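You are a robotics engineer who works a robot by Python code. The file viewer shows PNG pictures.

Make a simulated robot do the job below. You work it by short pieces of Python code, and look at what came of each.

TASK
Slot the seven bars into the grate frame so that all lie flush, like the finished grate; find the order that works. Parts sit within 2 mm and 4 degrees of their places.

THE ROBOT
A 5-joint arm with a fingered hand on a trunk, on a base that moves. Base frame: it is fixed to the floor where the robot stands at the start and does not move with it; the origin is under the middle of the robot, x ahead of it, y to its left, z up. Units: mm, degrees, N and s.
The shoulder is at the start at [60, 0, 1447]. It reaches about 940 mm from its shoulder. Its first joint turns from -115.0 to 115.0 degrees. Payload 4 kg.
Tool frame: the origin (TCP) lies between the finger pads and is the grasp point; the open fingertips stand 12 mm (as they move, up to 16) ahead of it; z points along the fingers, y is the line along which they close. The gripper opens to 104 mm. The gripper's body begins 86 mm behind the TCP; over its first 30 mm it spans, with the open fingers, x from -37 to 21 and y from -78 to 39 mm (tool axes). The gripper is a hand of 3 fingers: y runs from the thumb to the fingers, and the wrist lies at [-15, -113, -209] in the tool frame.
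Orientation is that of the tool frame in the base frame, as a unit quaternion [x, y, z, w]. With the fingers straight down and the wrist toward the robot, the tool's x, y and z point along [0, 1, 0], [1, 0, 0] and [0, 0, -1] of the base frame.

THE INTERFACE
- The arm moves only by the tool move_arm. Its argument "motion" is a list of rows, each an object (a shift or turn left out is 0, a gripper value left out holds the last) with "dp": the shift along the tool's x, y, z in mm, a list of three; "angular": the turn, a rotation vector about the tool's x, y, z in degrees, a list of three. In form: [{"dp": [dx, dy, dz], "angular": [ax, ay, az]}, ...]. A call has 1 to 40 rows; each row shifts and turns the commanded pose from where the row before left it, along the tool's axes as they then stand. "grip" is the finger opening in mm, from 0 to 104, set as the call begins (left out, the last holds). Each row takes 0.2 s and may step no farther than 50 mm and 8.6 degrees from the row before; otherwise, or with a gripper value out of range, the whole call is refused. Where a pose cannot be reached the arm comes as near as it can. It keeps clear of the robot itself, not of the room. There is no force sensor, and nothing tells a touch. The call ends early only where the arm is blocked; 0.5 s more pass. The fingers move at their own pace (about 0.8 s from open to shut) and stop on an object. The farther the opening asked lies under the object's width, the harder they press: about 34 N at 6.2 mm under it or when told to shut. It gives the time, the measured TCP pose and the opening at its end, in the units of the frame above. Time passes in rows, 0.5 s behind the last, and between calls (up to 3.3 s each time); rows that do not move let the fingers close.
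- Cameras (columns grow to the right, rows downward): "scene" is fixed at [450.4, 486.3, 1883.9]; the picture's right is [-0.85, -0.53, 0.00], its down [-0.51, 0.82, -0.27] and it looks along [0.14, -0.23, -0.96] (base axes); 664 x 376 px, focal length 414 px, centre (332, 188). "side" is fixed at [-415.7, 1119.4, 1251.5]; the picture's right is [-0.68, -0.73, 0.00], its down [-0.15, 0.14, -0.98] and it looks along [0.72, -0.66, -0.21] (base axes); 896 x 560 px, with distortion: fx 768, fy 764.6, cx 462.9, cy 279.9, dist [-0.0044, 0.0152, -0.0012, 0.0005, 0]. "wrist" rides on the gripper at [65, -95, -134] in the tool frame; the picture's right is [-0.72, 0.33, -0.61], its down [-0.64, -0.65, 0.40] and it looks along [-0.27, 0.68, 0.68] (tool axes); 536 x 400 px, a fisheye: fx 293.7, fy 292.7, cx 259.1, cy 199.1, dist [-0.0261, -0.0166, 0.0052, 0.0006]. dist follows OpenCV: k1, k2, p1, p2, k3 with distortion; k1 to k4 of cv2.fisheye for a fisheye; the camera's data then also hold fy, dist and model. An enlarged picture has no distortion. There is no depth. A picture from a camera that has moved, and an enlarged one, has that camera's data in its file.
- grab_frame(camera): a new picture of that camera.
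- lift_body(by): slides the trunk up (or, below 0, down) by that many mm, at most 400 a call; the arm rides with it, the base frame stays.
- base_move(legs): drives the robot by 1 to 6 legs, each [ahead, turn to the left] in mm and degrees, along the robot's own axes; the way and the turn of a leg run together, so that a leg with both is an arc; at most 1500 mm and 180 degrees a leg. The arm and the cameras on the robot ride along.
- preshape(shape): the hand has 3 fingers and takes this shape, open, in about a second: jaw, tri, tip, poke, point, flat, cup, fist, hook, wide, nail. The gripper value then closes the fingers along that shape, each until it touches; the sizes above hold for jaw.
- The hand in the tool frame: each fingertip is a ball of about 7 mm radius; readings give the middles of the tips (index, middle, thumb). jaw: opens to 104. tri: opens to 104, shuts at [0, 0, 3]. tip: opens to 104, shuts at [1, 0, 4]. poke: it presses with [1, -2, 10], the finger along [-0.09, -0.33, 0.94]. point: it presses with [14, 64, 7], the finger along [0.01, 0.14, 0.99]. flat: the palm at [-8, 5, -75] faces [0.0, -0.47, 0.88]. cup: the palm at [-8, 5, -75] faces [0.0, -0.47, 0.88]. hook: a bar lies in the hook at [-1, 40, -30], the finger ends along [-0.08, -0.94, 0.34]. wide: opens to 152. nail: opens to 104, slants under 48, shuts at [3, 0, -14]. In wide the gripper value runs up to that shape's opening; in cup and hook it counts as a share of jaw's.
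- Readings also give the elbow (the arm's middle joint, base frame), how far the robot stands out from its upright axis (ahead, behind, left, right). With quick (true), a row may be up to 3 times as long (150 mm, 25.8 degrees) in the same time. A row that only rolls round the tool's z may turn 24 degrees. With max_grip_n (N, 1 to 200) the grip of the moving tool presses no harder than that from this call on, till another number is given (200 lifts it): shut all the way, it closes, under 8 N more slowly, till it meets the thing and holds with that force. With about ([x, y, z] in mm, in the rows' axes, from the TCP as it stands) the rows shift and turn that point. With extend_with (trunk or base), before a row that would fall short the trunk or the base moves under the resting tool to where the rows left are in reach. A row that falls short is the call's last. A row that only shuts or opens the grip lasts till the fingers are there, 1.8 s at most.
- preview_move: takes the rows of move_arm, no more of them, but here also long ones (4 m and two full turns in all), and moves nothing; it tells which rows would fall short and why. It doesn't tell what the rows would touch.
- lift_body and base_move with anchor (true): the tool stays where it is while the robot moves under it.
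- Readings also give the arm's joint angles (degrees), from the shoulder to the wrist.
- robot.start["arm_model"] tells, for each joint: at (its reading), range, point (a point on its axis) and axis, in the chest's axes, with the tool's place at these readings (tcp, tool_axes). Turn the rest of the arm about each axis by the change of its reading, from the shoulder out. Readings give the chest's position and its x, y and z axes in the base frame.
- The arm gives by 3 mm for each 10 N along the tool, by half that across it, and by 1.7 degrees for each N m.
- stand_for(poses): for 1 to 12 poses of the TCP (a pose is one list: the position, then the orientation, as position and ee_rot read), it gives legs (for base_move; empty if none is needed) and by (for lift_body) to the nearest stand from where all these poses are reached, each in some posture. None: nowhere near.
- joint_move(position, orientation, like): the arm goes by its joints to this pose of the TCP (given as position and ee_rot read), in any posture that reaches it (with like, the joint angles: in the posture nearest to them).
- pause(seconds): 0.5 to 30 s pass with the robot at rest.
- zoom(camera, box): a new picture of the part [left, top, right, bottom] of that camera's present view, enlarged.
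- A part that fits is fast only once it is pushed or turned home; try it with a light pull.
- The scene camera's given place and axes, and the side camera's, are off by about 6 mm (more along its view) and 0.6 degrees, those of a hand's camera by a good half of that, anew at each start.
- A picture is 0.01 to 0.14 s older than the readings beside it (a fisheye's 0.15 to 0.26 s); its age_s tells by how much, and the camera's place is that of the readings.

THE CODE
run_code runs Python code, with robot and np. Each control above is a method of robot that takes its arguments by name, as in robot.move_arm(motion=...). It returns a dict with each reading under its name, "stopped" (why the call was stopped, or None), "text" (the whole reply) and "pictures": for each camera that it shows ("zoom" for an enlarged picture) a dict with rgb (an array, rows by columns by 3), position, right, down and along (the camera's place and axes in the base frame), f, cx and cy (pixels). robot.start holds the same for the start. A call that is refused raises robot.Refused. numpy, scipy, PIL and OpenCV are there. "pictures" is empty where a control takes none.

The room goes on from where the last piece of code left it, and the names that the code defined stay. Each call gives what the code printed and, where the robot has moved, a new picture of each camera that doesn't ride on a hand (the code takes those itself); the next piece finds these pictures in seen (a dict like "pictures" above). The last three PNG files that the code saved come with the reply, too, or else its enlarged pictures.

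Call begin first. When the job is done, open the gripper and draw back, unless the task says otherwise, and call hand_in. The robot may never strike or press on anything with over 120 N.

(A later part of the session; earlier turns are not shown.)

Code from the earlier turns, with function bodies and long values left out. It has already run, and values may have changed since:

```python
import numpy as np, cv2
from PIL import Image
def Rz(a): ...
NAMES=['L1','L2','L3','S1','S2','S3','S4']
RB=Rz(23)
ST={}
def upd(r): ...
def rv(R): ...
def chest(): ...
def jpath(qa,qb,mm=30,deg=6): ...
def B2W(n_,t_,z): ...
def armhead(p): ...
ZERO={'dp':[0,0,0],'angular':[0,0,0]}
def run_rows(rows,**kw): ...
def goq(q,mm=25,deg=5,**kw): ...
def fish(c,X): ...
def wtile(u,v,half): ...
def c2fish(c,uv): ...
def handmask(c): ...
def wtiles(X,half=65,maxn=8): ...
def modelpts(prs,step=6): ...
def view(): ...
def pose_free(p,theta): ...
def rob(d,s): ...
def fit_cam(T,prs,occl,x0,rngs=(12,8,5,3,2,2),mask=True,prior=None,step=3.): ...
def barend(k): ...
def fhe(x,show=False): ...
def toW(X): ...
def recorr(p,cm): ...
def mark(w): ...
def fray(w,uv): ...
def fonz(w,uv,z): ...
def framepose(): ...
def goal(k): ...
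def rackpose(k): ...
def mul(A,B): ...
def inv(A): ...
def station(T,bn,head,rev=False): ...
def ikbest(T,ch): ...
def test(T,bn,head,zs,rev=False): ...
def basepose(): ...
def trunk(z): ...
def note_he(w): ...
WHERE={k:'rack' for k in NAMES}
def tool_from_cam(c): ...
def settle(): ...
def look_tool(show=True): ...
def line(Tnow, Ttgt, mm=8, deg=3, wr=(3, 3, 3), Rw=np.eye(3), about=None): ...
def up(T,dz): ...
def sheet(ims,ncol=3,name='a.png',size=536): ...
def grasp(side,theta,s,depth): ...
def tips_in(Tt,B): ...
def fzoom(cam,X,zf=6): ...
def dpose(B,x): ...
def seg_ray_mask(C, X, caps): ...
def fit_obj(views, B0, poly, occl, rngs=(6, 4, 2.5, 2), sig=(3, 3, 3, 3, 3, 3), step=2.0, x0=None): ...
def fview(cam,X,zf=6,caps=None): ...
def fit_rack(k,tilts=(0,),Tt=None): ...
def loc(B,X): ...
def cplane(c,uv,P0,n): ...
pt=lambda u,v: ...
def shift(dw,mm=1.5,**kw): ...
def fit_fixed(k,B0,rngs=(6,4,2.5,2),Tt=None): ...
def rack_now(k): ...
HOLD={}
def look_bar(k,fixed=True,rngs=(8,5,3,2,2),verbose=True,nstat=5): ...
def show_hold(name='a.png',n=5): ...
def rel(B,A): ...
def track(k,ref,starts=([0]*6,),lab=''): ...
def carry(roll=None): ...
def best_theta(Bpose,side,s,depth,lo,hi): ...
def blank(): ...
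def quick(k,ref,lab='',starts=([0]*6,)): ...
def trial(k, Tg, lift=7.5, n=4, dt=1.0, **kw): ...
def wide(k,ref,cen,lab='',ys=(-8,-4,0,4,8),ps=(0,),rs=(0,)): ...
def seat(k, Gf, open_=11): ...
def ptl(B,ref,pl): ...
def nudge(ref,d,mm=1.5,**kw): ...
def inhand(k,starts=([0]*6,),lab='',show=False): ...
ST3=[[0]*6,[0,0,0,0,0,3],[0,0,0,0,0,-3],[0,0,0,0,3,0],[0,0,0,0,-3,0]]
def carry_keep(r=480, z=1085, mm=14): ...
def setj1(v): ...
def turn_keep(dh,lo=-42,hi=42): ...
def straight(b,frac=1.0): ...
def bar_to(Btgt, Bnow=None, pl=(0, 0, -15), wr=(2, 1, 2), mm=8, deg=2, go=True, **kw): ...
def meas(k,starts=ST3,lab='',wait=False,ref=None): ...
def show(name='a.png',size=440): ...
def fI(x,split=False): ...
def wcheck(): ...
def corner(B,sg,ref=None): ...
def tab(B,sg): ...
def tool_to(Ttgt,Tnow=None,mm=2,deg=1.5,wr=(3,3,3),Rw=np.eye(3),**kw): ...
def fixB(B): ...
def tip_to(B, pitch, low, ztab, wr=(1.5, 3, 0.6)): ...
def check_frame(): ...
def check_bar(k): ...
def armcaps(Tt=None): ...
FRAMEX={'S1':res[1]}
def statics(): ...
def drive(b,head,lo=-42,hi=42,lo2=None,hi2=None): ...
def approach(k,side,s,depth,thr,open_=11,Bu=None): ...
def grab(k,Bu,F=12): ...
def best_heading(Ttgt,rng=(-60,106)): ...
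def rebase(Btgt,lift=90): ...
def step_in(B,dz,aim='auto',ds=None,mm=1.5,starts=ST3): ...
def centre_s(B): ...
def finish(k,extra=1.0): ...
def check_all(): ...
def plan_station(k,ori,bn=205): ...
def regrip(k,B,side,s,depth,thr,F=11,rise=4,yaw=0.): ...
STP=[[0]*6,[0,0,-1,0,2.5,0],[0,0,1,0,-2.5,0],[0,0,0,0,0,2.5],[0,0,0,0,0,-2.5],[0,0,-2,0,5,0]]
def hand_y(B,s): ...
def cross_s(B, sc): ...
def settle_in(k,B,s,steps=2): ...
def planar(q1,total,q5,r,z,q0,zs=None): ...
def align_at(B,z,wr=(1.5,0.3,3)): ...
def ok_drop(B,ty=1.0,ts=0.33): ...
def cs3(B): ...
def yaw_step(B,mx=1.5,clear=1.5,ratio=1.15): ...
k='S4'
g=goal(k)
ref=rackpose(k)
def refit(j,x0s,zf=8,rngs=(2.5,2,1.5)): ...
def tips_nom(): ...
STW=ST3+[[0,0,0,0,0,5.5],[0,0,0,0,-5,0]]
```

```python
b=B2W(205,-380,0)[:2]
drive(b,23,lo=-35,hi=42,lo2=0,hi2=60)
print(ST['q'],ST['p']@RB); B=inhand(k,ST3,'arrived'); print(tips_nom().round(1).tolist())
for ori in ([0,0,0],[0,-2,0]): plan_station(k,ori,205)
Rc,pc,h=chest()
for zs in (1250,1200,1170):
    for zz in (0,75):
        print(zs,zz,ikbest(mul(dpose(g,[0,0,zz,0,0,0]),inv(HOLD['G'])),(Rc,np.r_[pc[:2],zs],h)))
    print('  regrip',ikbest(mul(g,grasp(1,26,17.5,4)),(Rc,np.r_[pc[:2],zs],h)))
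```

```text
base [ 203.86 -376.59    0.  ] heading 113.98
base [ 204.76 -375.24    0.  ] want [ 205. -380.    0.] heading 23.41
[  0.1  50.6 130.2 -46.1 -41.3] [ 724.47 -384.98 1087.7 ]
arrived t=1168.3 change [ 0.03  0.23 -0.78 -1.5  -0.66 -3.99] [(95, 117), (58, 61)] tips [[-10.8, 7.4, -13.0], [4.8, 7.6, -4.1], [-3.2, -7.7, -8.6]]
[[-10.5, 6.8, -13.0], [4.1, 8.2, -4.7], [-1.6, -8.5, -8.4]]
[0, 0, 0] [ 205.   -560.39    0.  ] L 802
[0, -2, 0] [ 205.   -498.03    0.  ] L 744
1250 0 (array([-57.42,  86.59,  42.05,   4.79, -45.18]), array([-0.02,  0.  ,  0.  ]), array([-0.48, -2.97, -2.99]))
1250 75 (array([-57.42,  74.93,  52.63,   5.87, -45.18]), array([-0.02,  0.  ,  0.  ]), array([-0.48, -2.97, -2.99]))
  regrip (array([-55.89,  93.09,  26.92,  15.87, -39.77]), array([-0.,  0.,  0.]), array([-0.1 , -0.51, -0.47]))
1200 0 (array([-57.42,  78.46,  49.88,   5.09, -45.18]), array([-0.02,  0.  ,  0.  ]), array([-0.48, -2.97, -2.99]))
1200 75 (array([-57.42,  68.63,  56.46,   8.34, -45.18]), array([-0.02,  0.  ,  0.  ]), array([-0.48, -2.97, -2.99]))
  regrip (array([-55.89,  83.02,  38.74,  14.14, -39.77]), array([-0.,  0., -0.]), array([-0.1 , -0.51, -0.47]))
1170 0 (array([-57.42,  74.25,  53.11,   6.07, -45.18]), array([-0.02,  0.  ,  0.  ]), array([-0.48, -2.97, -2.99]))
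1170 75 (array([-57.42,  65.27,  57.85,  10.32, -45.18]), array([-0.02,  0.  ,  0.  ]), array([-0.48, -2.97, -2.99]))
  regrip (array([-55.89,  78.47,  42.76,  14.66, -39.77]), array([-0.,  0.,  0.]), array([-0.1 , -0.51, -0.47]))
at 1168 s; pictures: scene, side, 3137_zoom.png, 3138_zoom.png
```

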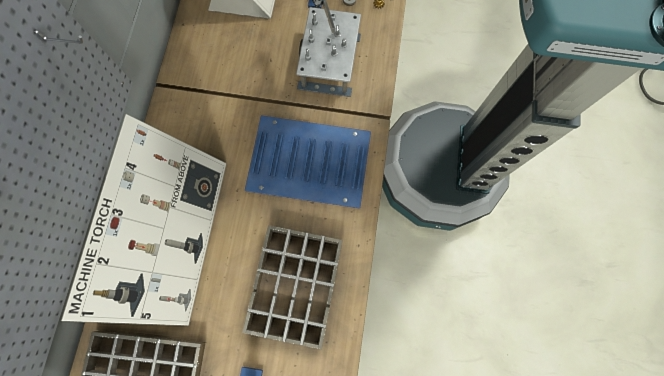

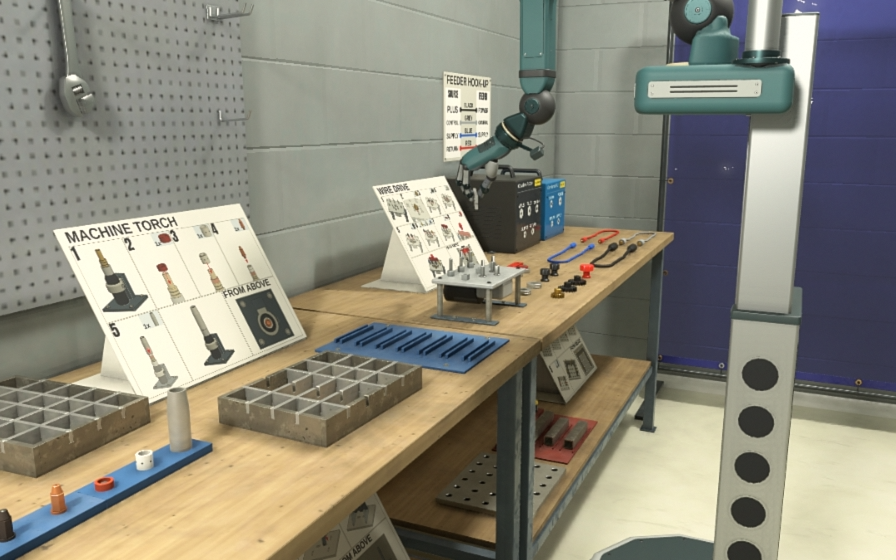

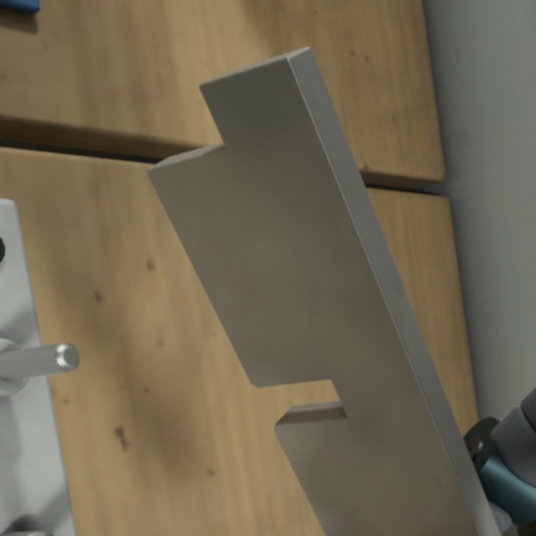

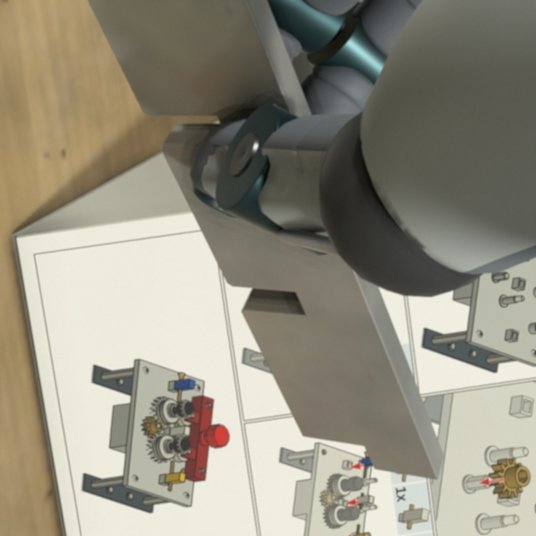

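```python
setj1(-35)
print(bar_to(dpose(g,[0,0,70+217,0,0,0]),wr=(1.3,1.2,1.2),mm=18)[1]); print(ST['p']@RB,ST['q'])
trunk(1230); print(ST['p']@RB,ST['q'])
B=meas(k,wait=True,starts=ST3+[[0,0,0,0,0,5.5]]); print(tips_nom().round(1).tolist()); show()
```

```text
[-1.32 -2.73 -3.08]
[ 695.72  287.19 1136.7 ] [-57.4  73.7  53.    6.1 -45. ]
[697.36 286.71 918.9 ] [-57.3  73.6  53.1   6.1 -45. ]
 t=1180.1 cam 858/1273 bar [(53, 83), (39, 40), (32, 49), (35, 44), (83, 99), (139, 182), (124, 166)] 
   pose [ 1.7   3.32 67.25 -0.39  2.06  1.02] 
   corners -: [ 0.7   1.58 40.58] +: [ 0.56  4.64 34.37]  tabs -: [ 1.6  55.79] +: [ 4.83 49.24]
[[-10.6, 8.0, -14.0], [3.3, 8.4, -4.5], [-3.3, -7.9, -8.6]]
at 1180 s; pictures: scene, side, a.png
```

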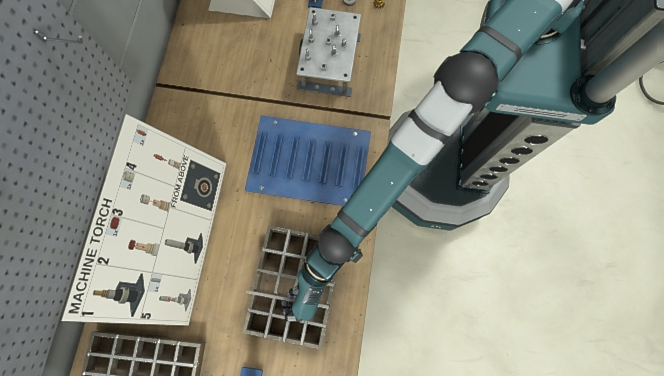

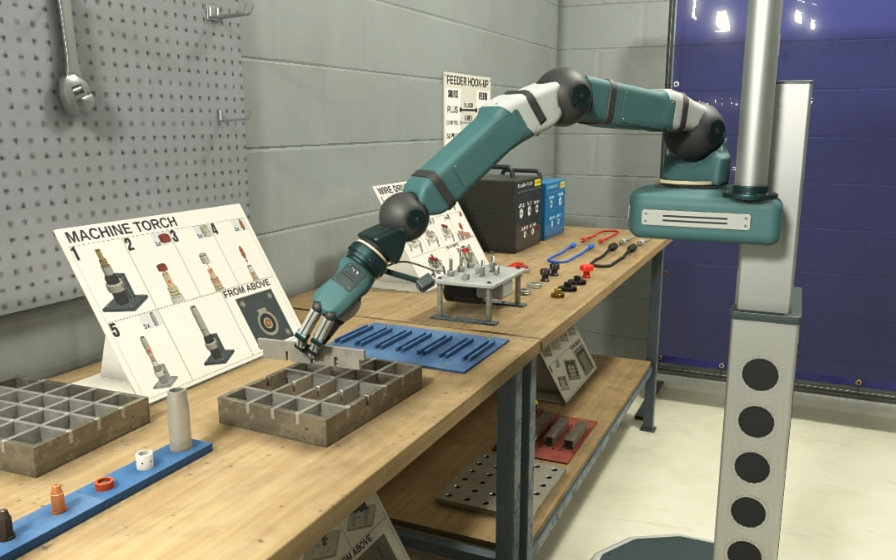

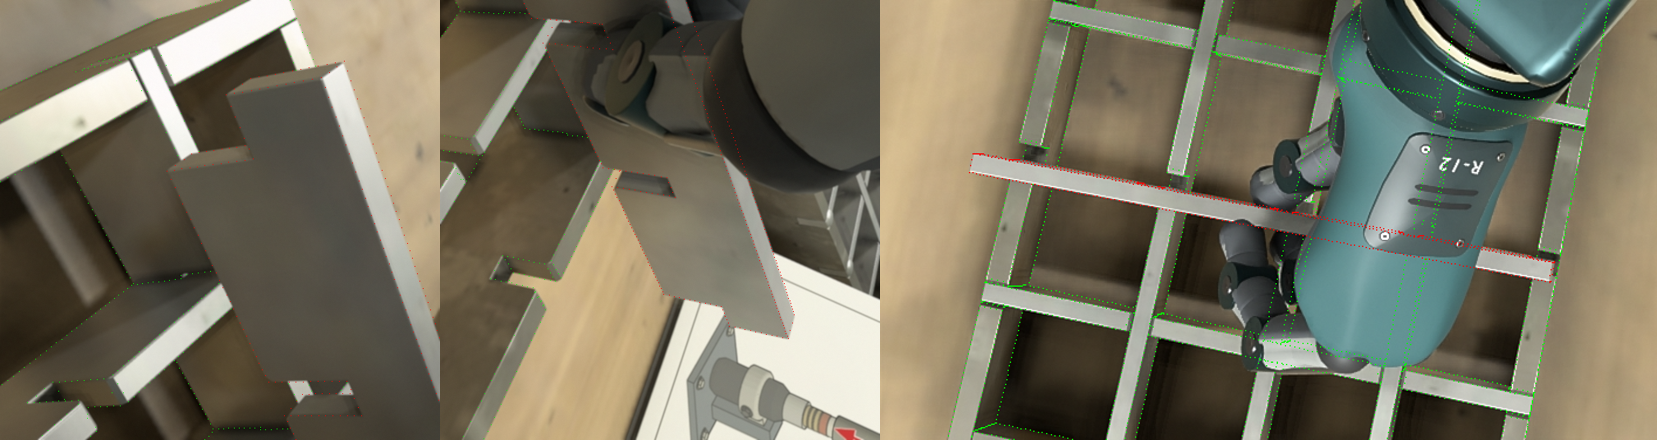

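```python
def cs3(B): print('   cross',[cross_s(B,s_).round(2).tolist() for s_ in (-47,-5,40)])
print(bar_to(dpose(g,[0,0,39,0,0,0]),B,wr=(1.3,1.2,1.4),mm=5)[1])
B=meas(k,wait=True); cs3(B); print(tips_nom().round(1).tolist()); show()
```

```text
[0.62 1.29 1.14]
 t=1182.1 cam 751/1128 bar [(49, 75), (34, 41), (37, 53), (34, 46), (99, 99), (146, 179), (123, 160)] 
   pose [ 0.31  0.07 38.21  0.1   0.15  0.53] 
   corners -: [ 0.24 -0.68  8.63] +: [0.23 0.92 8.19]  tabs -: [-0.75 23.7 ] +: [ 0.94 23.22]
   cross [[0.24, -0.32, 8.53], [0.24, 0.07, 8.42], [0.23, 0.49, 8.31]]
[[-10.7, 7.6, -13.6], [3.4, 8.2, -4.4], [-3.1, -8.1, -8.3]]
at 1182 s; pictures: scene, side, a.png
```

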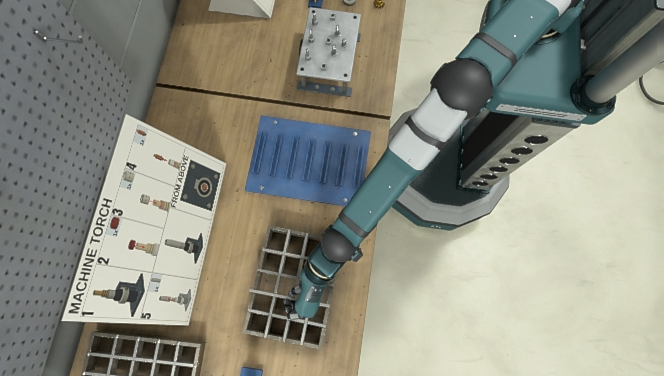

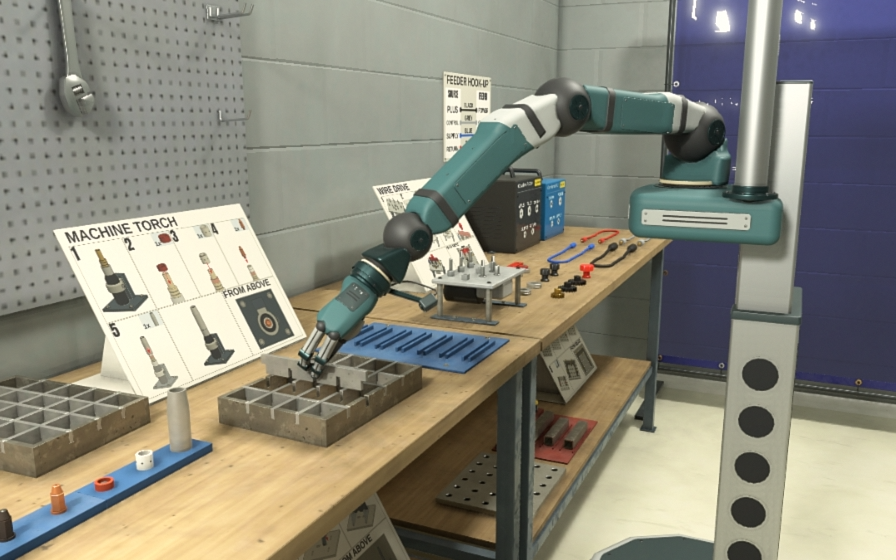

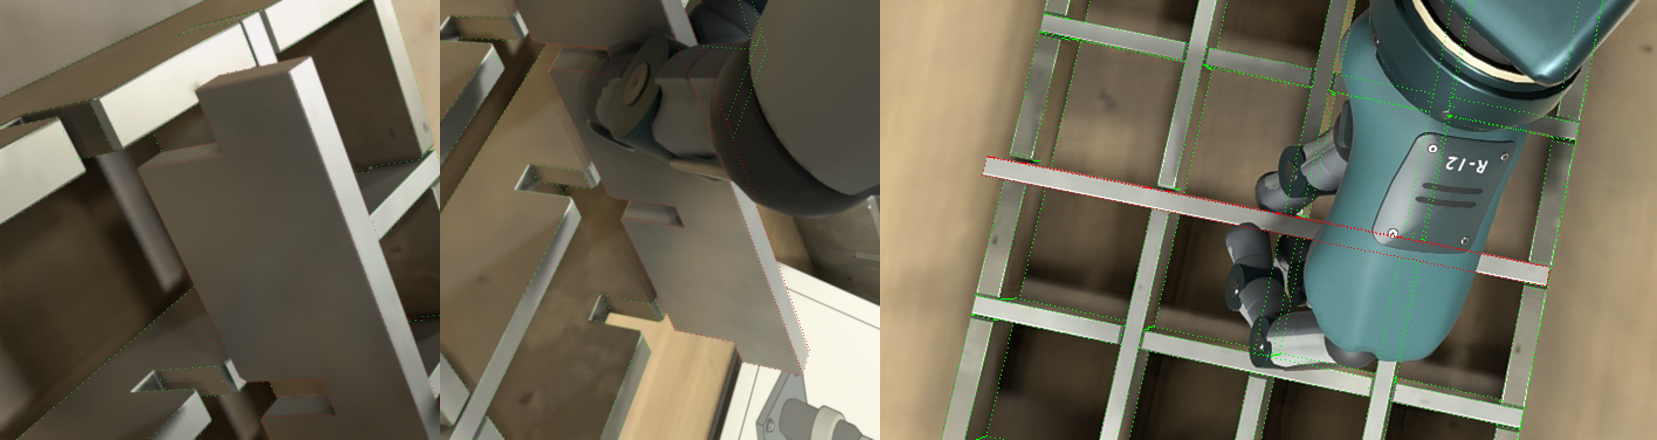

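```python
B=step_in(B,-6,'mid',ds=-centre_s(B)+0.1); cs3(B)
B=step_in(B,-5,'mid',ds=-centre_s(B)+0.1,starts=STP); cs3(B); print(tips_nom().round(1).tolist()); show()
```

```text
-> ds -0.14 dy -0.09 dz -6.00 (mid)
 t=1184.3 cam 732/1051 bar [(49, 74), (34, 43), (31, 45), (31, 46), (98, 99), (141, 179), (129, 161)] 
   pose [-0.7  -0.17 32.24 -0.02  0.24  1.11] 
   corners -: [-0.8  -1.86  2.8 ] +: [-0.84  1.49  2.08]  tabs -: [-1.94 17.87] +: [ 1.58 17.11]
   cross [[-0.81, -1.09, 2.64], [-0.82, -0.28, 2.46], [-0.83, 0.59, 2.27]]
  -> ds 0.92 dy 0.18 dz -5.00 (mid)
 t=1186.2 cam 721/1020 bar [(49, 79), (35, 44), (34, 51), (29, 49), (88, 99), (139, 162), (114, 148)] 
   pose [ 0.24  0.68 26.17 -0.32  0.27  1.1 ] 
   corners -: [ 0.12 -1.15 -3.21] +: [ 0.09  2.17 -4.04]  tabs -: [-1.15 11.86] +: [ 2.34 10.99]
   cross [[0.11, -0.39, -3.4], [0.11, 0.41, -3.6], [0.1, 1.28, -3.82]]
[[-10.5, 7.9, -13.2], [3.6, 8.2, -4.0], [-3.1, -8.0, -8.1]]
at 1186 s; pictures: scene, side, a.png
```

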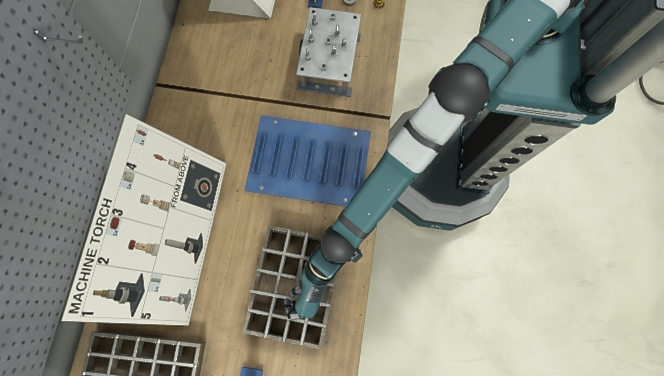

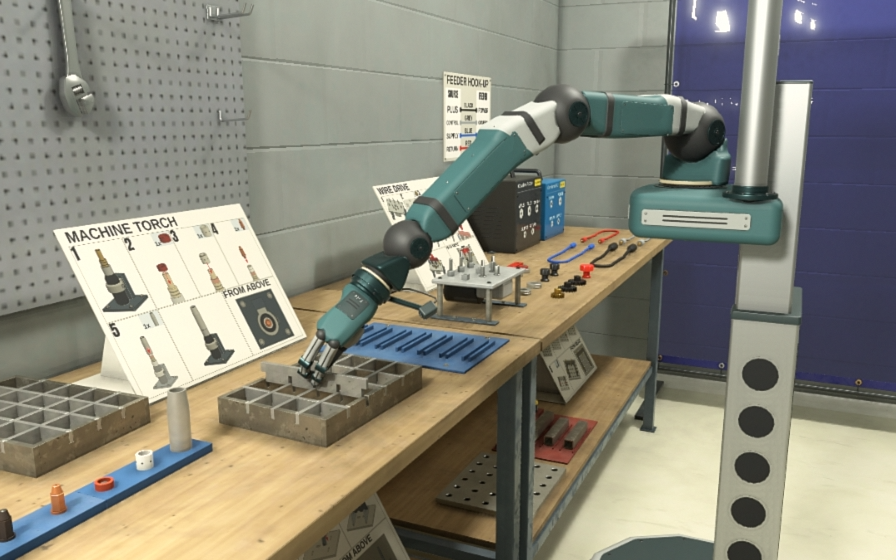

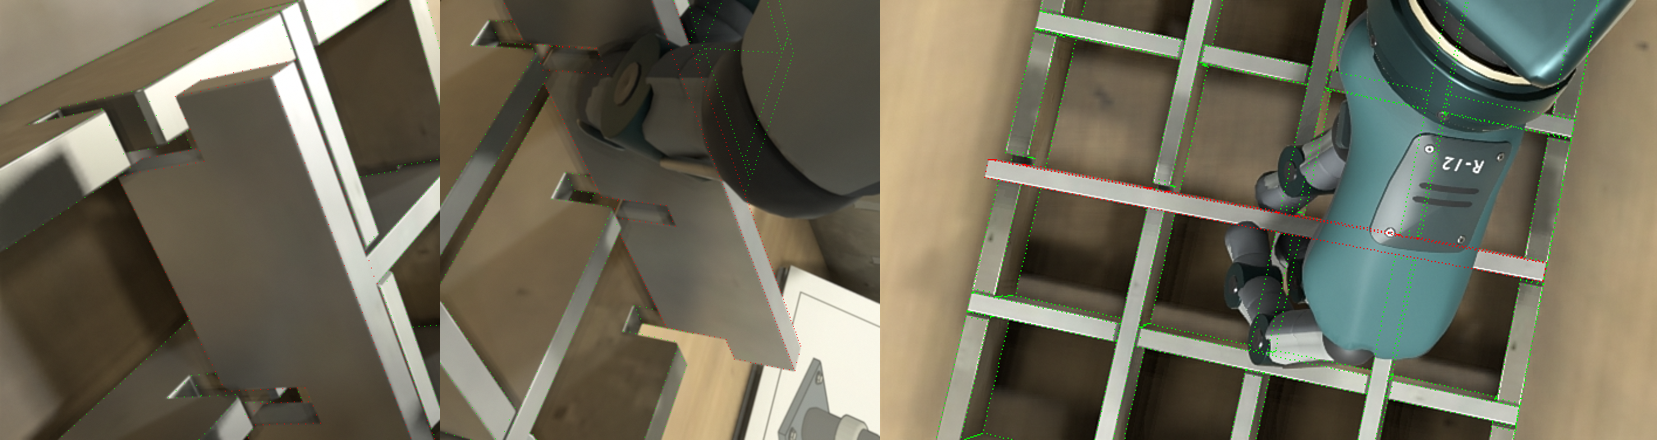

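```python
er=bar_to(dpose(g,[0.1,0,22.3,0,0,0]),B,pl=(0,0,-26),wr=(1.0,0.8,2.5),mm=1.3,deg=0.5)[1]; print('res',er)
B=meas(k,wait=True,starts=STP+[[0,0,0,0,0,1.2],[0,0,0,0,0,-1.2]]); cs3(B); print(tips_nom().round(1).tolist(),tips_in(HOLD['Tt'],g).round(1).tolist()); show()
```

```text
res [0.36 1.01 0.12]
 t=1188.0 cam 887/1193 bar [(48, 75), (35, 43), (29, 43), (36, 45), (98, 98), (106, 140), (110, 133)] 
   pose [ 0.53 -1.61 22.05  0.74  0.91 -0.44] 
   corners -: [ 0.08 -0.56 -6.37] +: [ 0.05 -1.88 -9.11]  tabs -: [-0.72  8.75] +: [-2.12  5.86]
   cross [[0.07, -0.86, -7.0], [0.07, -1.18, -7.66], [0.06, -1.53, -8.38]]
[[-10.8, 7.7, -13.3], [3.3, 8.3, -4.1], [-3.1, -8.0, -8.0]] [[-9.9, 6.5, 8.7], [4.9, 6.1, 19.3], [-2.8, -9.4, 14.3]]
at 1188 s; pictures: scene, side, a.png
```

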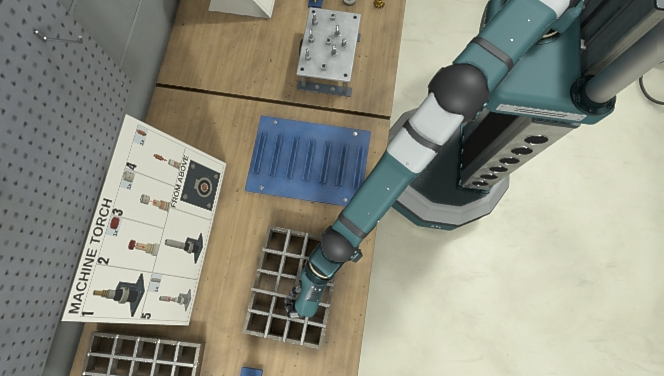

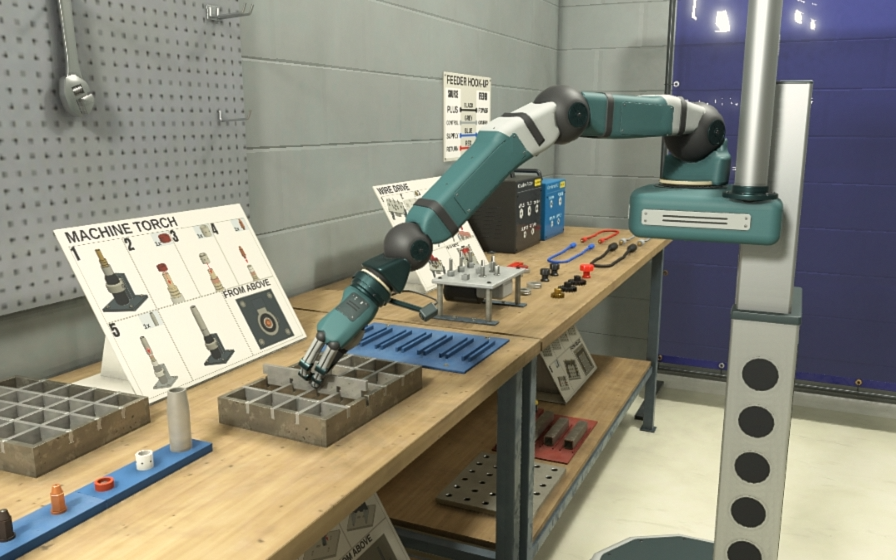

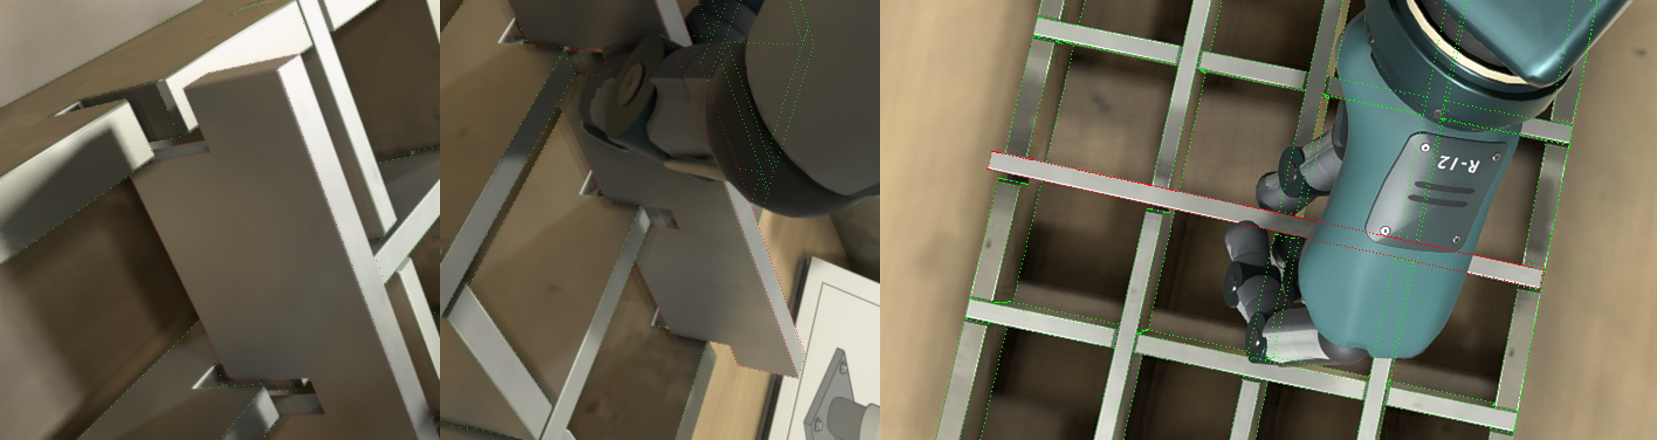

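```python
nudge(g,[0,1.5,-0.3],mm=0.8)
B=meas(k,wait=True,starts=STP+[[0,0,0,0,0,1.2],[0,0,0,0,0,-1.2]]); cs3(B)
a,b_=tab(B,-1),tab(B,1)
if abs(a[1]+b_[1])/2>0.8:
    nudge(g,[0,-(a[1]+b_[1])/2,0],mm=0.8); B=meas(k,wait=True,starts=STP+[[0,0,0,0,0,1.2],[0,0,0,0,0,-1.2]]); cs3(B); a,b_=tab(B,-1),tab(B,1)
if abs(a[1]+b_[1])/2<0.9 and abs(cross_s(B,-5)[0])<0.45:
    run_rows([ZERO]*3,grip=8); upd(robot.pause(seconds=0.5))
    fixB(dpose(g,[0,0,14.9,0,0,0])); B=meas(k,starts=[[0,y,0,0,0,a_] for a_ in (2,0,-2,3.2) for y in (0,-1.5)]+[[0,0,-15,0,0,0],[0,0,-4,0,3,0],[0,0,-4,0,-3,0]]); cs3(B)
show()
```

```text
t=1189.0 cam 671/956 bar [(53, 75), (25, 42), (27, 44), (37, 44), (80, 100), (90, 138), (93, 132)] 
   pose [ 0.82  0.57 21.81  0.2   1.26 -0.65] 
   corners -: [ 0.2   1.64 -6.08] +: [ 0.15 -0.3  -9.88]  tabs -: [1.64 9.06] +: [-0.4   5.07]
   cross [[0.19, 1.2, -6.95], [0.17, 0.73, -7.87], [0.16, 0.22, -8.86]]
 t=1190.6 cam 575/921 bar [(29, 48), (30, 32), (28, 49), (18, 25), (82, 96), (69, 73), (63, 68)] 
   pose [ 0.31  0.18 -0.15 -0.25  0.02 -0.1 ] 
   corners -: [  0.3    0.2  -29.92] +: [  0.3   -0.11 -29.98]  tabs -: [  0.28 -14.87] +: [ -0.05 -14.93]
   cross [[0.3, 0.13, -29.93], [0.3, 0.05, -29.95], [0.3, -0.03, -29.96]]
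at 1191 s; pictures: scene, side, a.png
```

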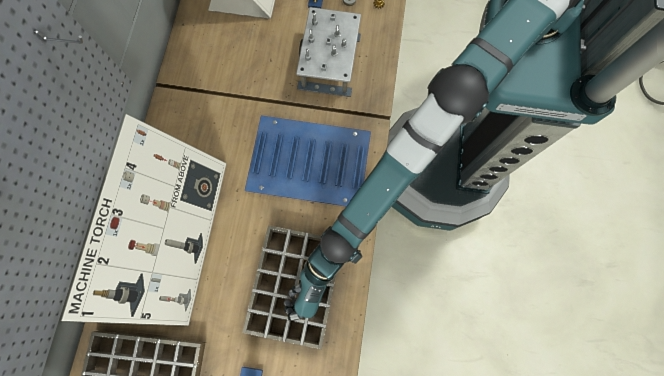

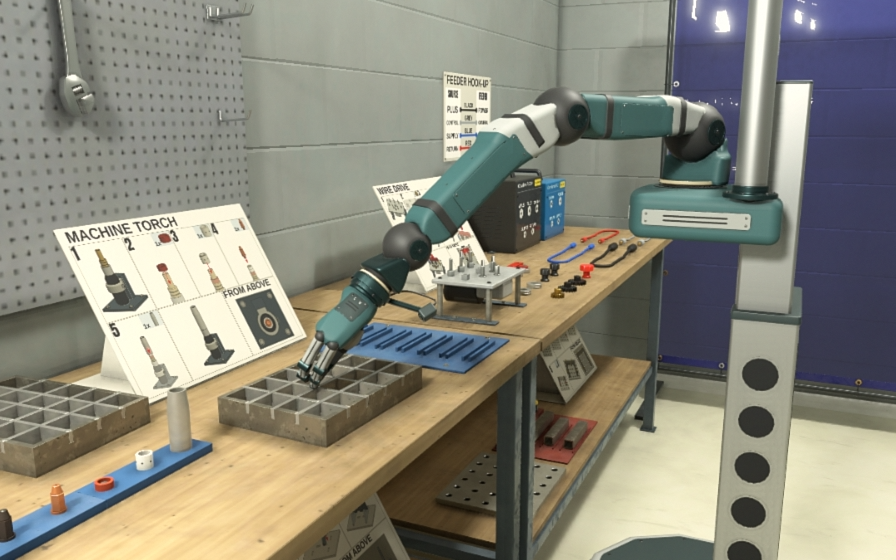

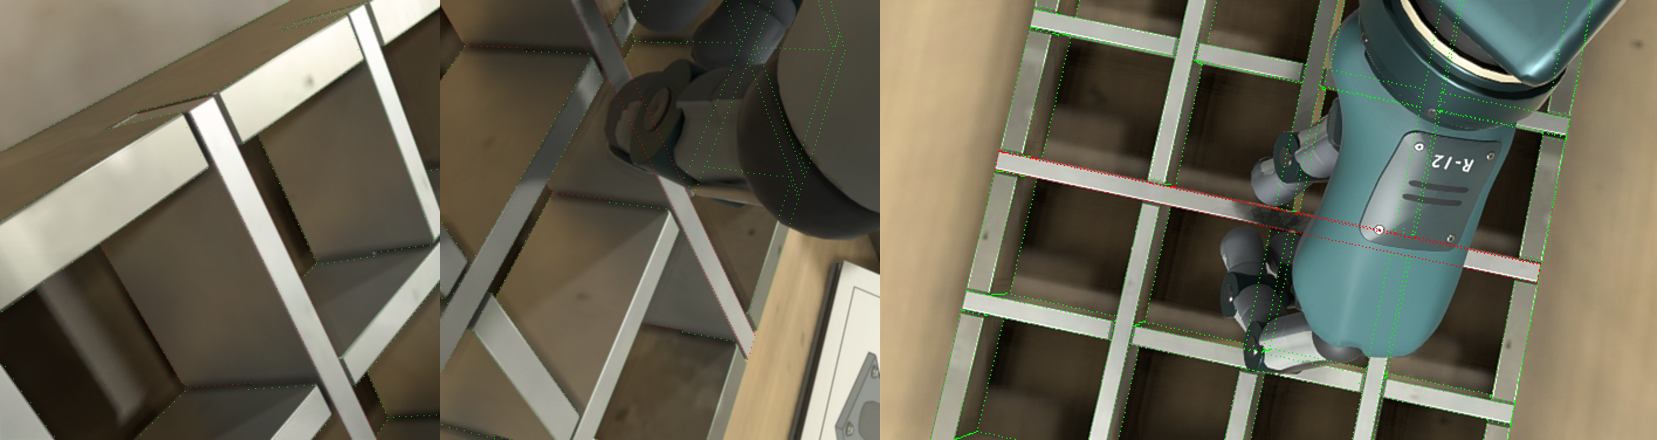

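```python
FRAMEX['S4']=rel(B,g); WHERE['S4']='frame'
nudge(g,[0,0,20],mm=4); nudge(g,[0,0,70],mm=14)
wimg=robot.grab_frame(camera='wrist')['pictures']['wrist']['rgb']
trunk(1447); run_rows([ZERO]*4,grip=70); carry_keep(r=440,z=1150); print(ST['p']@RB,ST['q'])
settle(); check_frame()
for j in NAMES:
    o,_,_=refit(j,[np.array([0,0,-0.15,0,0,0.])],rngs=(3,2,1.5)); FRAMEX[j]=o[0][1]
C=B2W(700,256,850)
za=fzoom('side',C,3.6); zb=fzoom('scene',C,2.6)
Image.fromarray(za['rgb']).save('a.png'); Image.fromarray(zb['rgb']).save('b.png'); Image.fromarray(wimg).save('c.png')
```

```text
[ 512.68   -9.91 1150.9 ] [-57.   39.  139.7 -47.2 -44.1]
frame moved [ 0.03  0.01 -0.  ] [473, 469, 785]
L1 [ 0.37  0.01 -0.12  0.1   0.01 -0.06] 713 776
L2 [ 0.44  0.04 -0.15  0.15  0.01  0.04] 640 701
L3 [ 0.22  0.1  -0.18  0.08 -0.    0.04] 599 664
S1 [ 0.01 -0.18 -0.21 -0.6   0.    0.  ] 774 1000
S2 [ 0.02 -0.35 -0.24 -0.15 -0.05 -0.  ] 697 751
S3 [ 0.07 -0.2  -0.19 -0.36 -0.01  0.  ] 602 696
S4 [ 0.2   0.05 -0.18  0.57 -0.05 -0.06] 756 792
at 1205 s; pictures: scene, side, a.png, b.png, c.png
```

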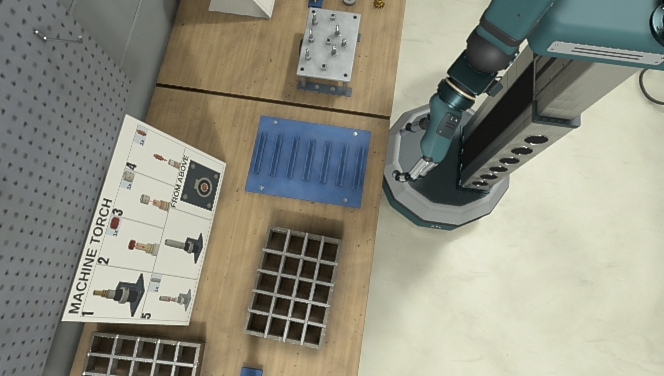

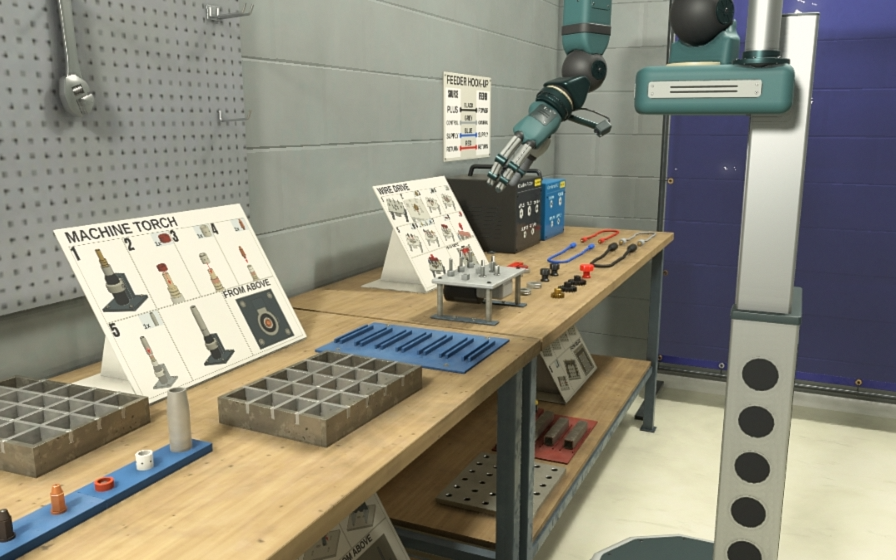

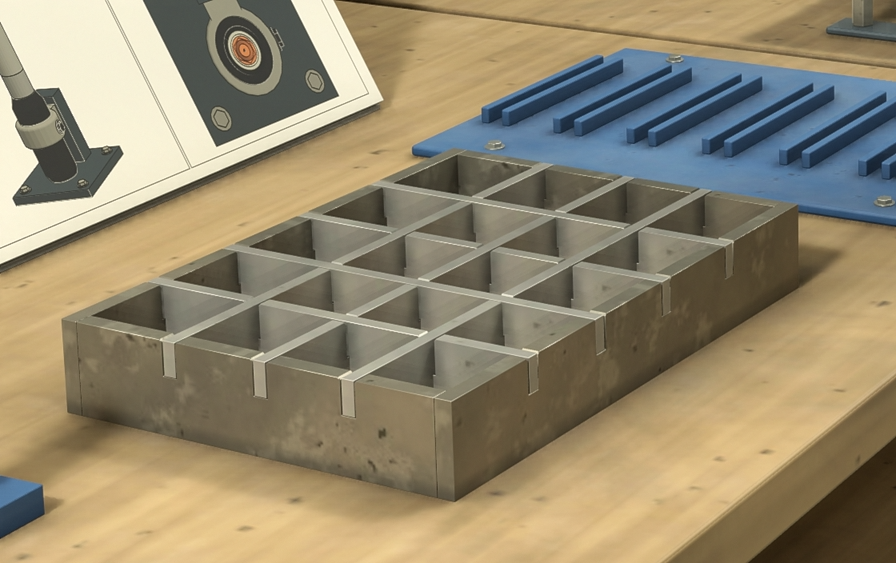

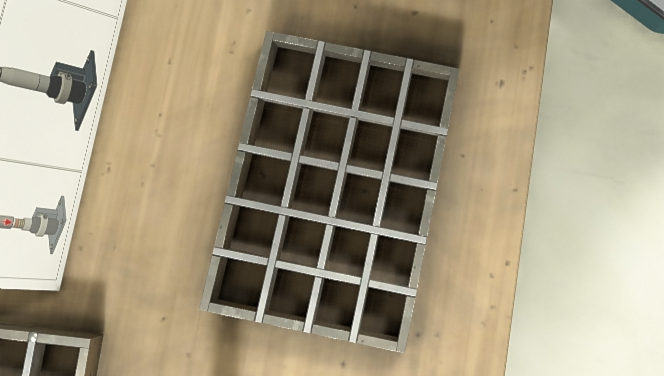

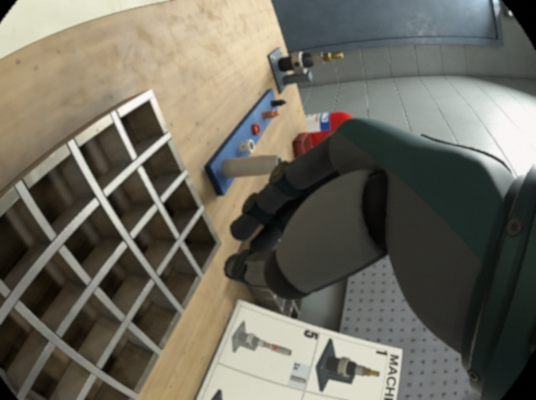

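```python
upd(robot.pause(seconds=2))
s0=robot.start['pictures']; a=[s0['side']['rgb'],robot.grab_frame(camera='side')['pictures']['side']['rgb']]; b=[s0['scene']['rgb'],robot.grab_frame(camera='scene')['pictures']['scene']['rgb']]
Image.fromarray(np.hstack(a)).save('a.png'); Image.fromarray(np.hstack(b)).save('b.png'); print(ST['g'],ST['p']@RB)
```

```text
68.7 [ 512.35   -9.66 1150.9 ]
at 1207 s; pictures: scene, side, a.png, b.png
```

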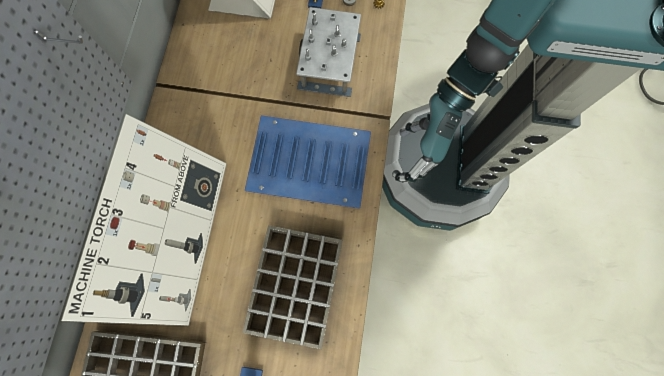

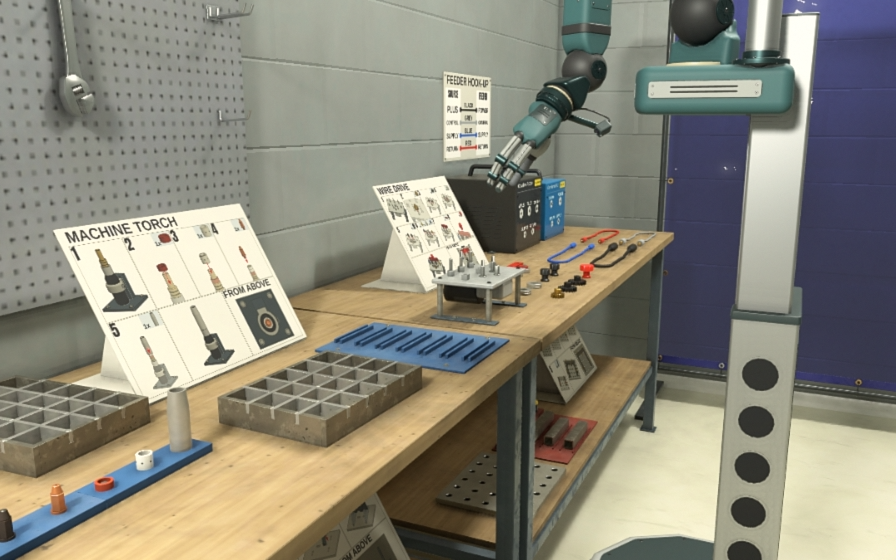

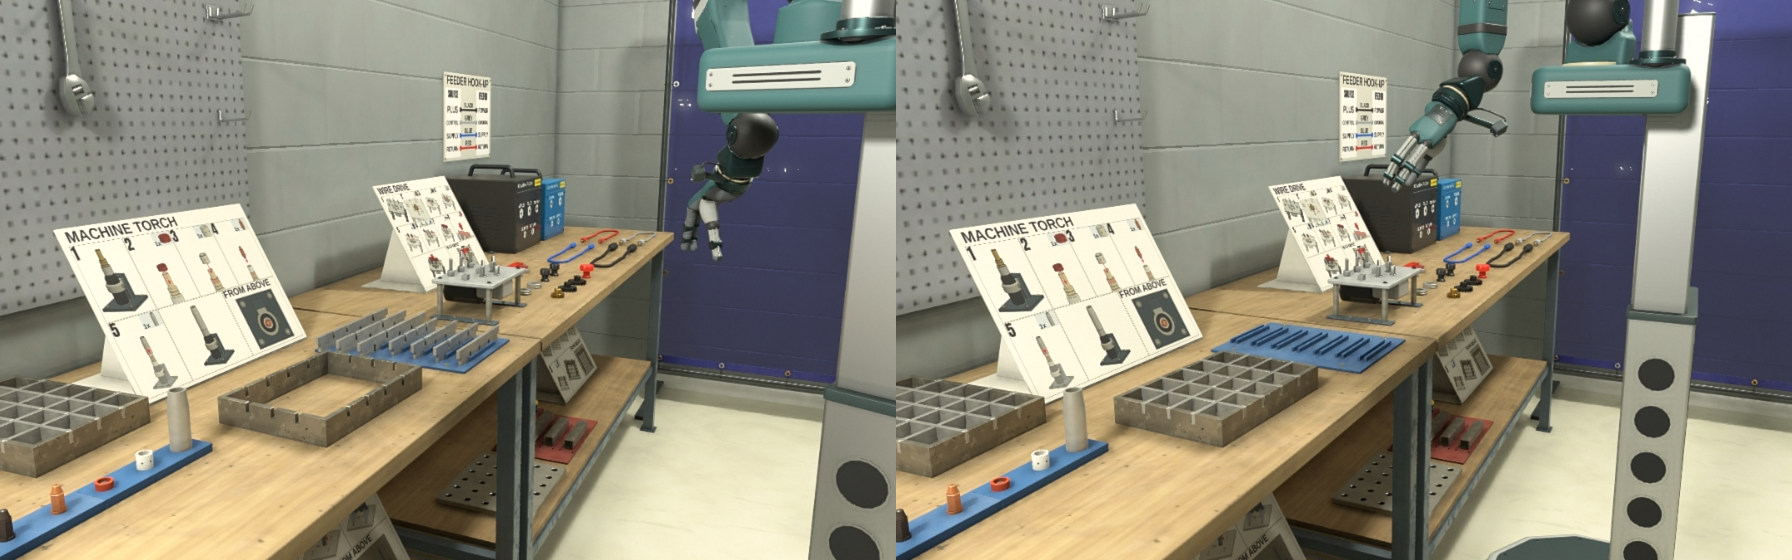

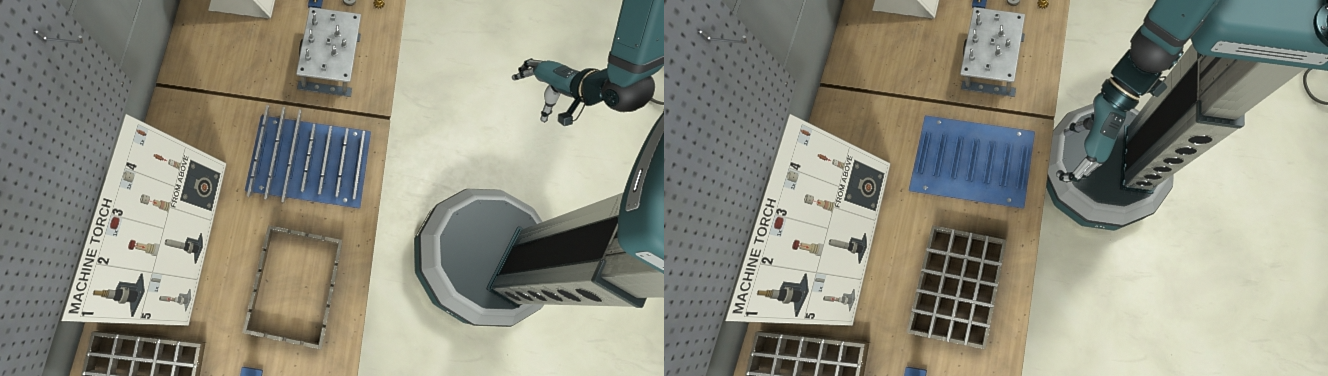

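Request:
hand_in()

```text
Handed in.
```

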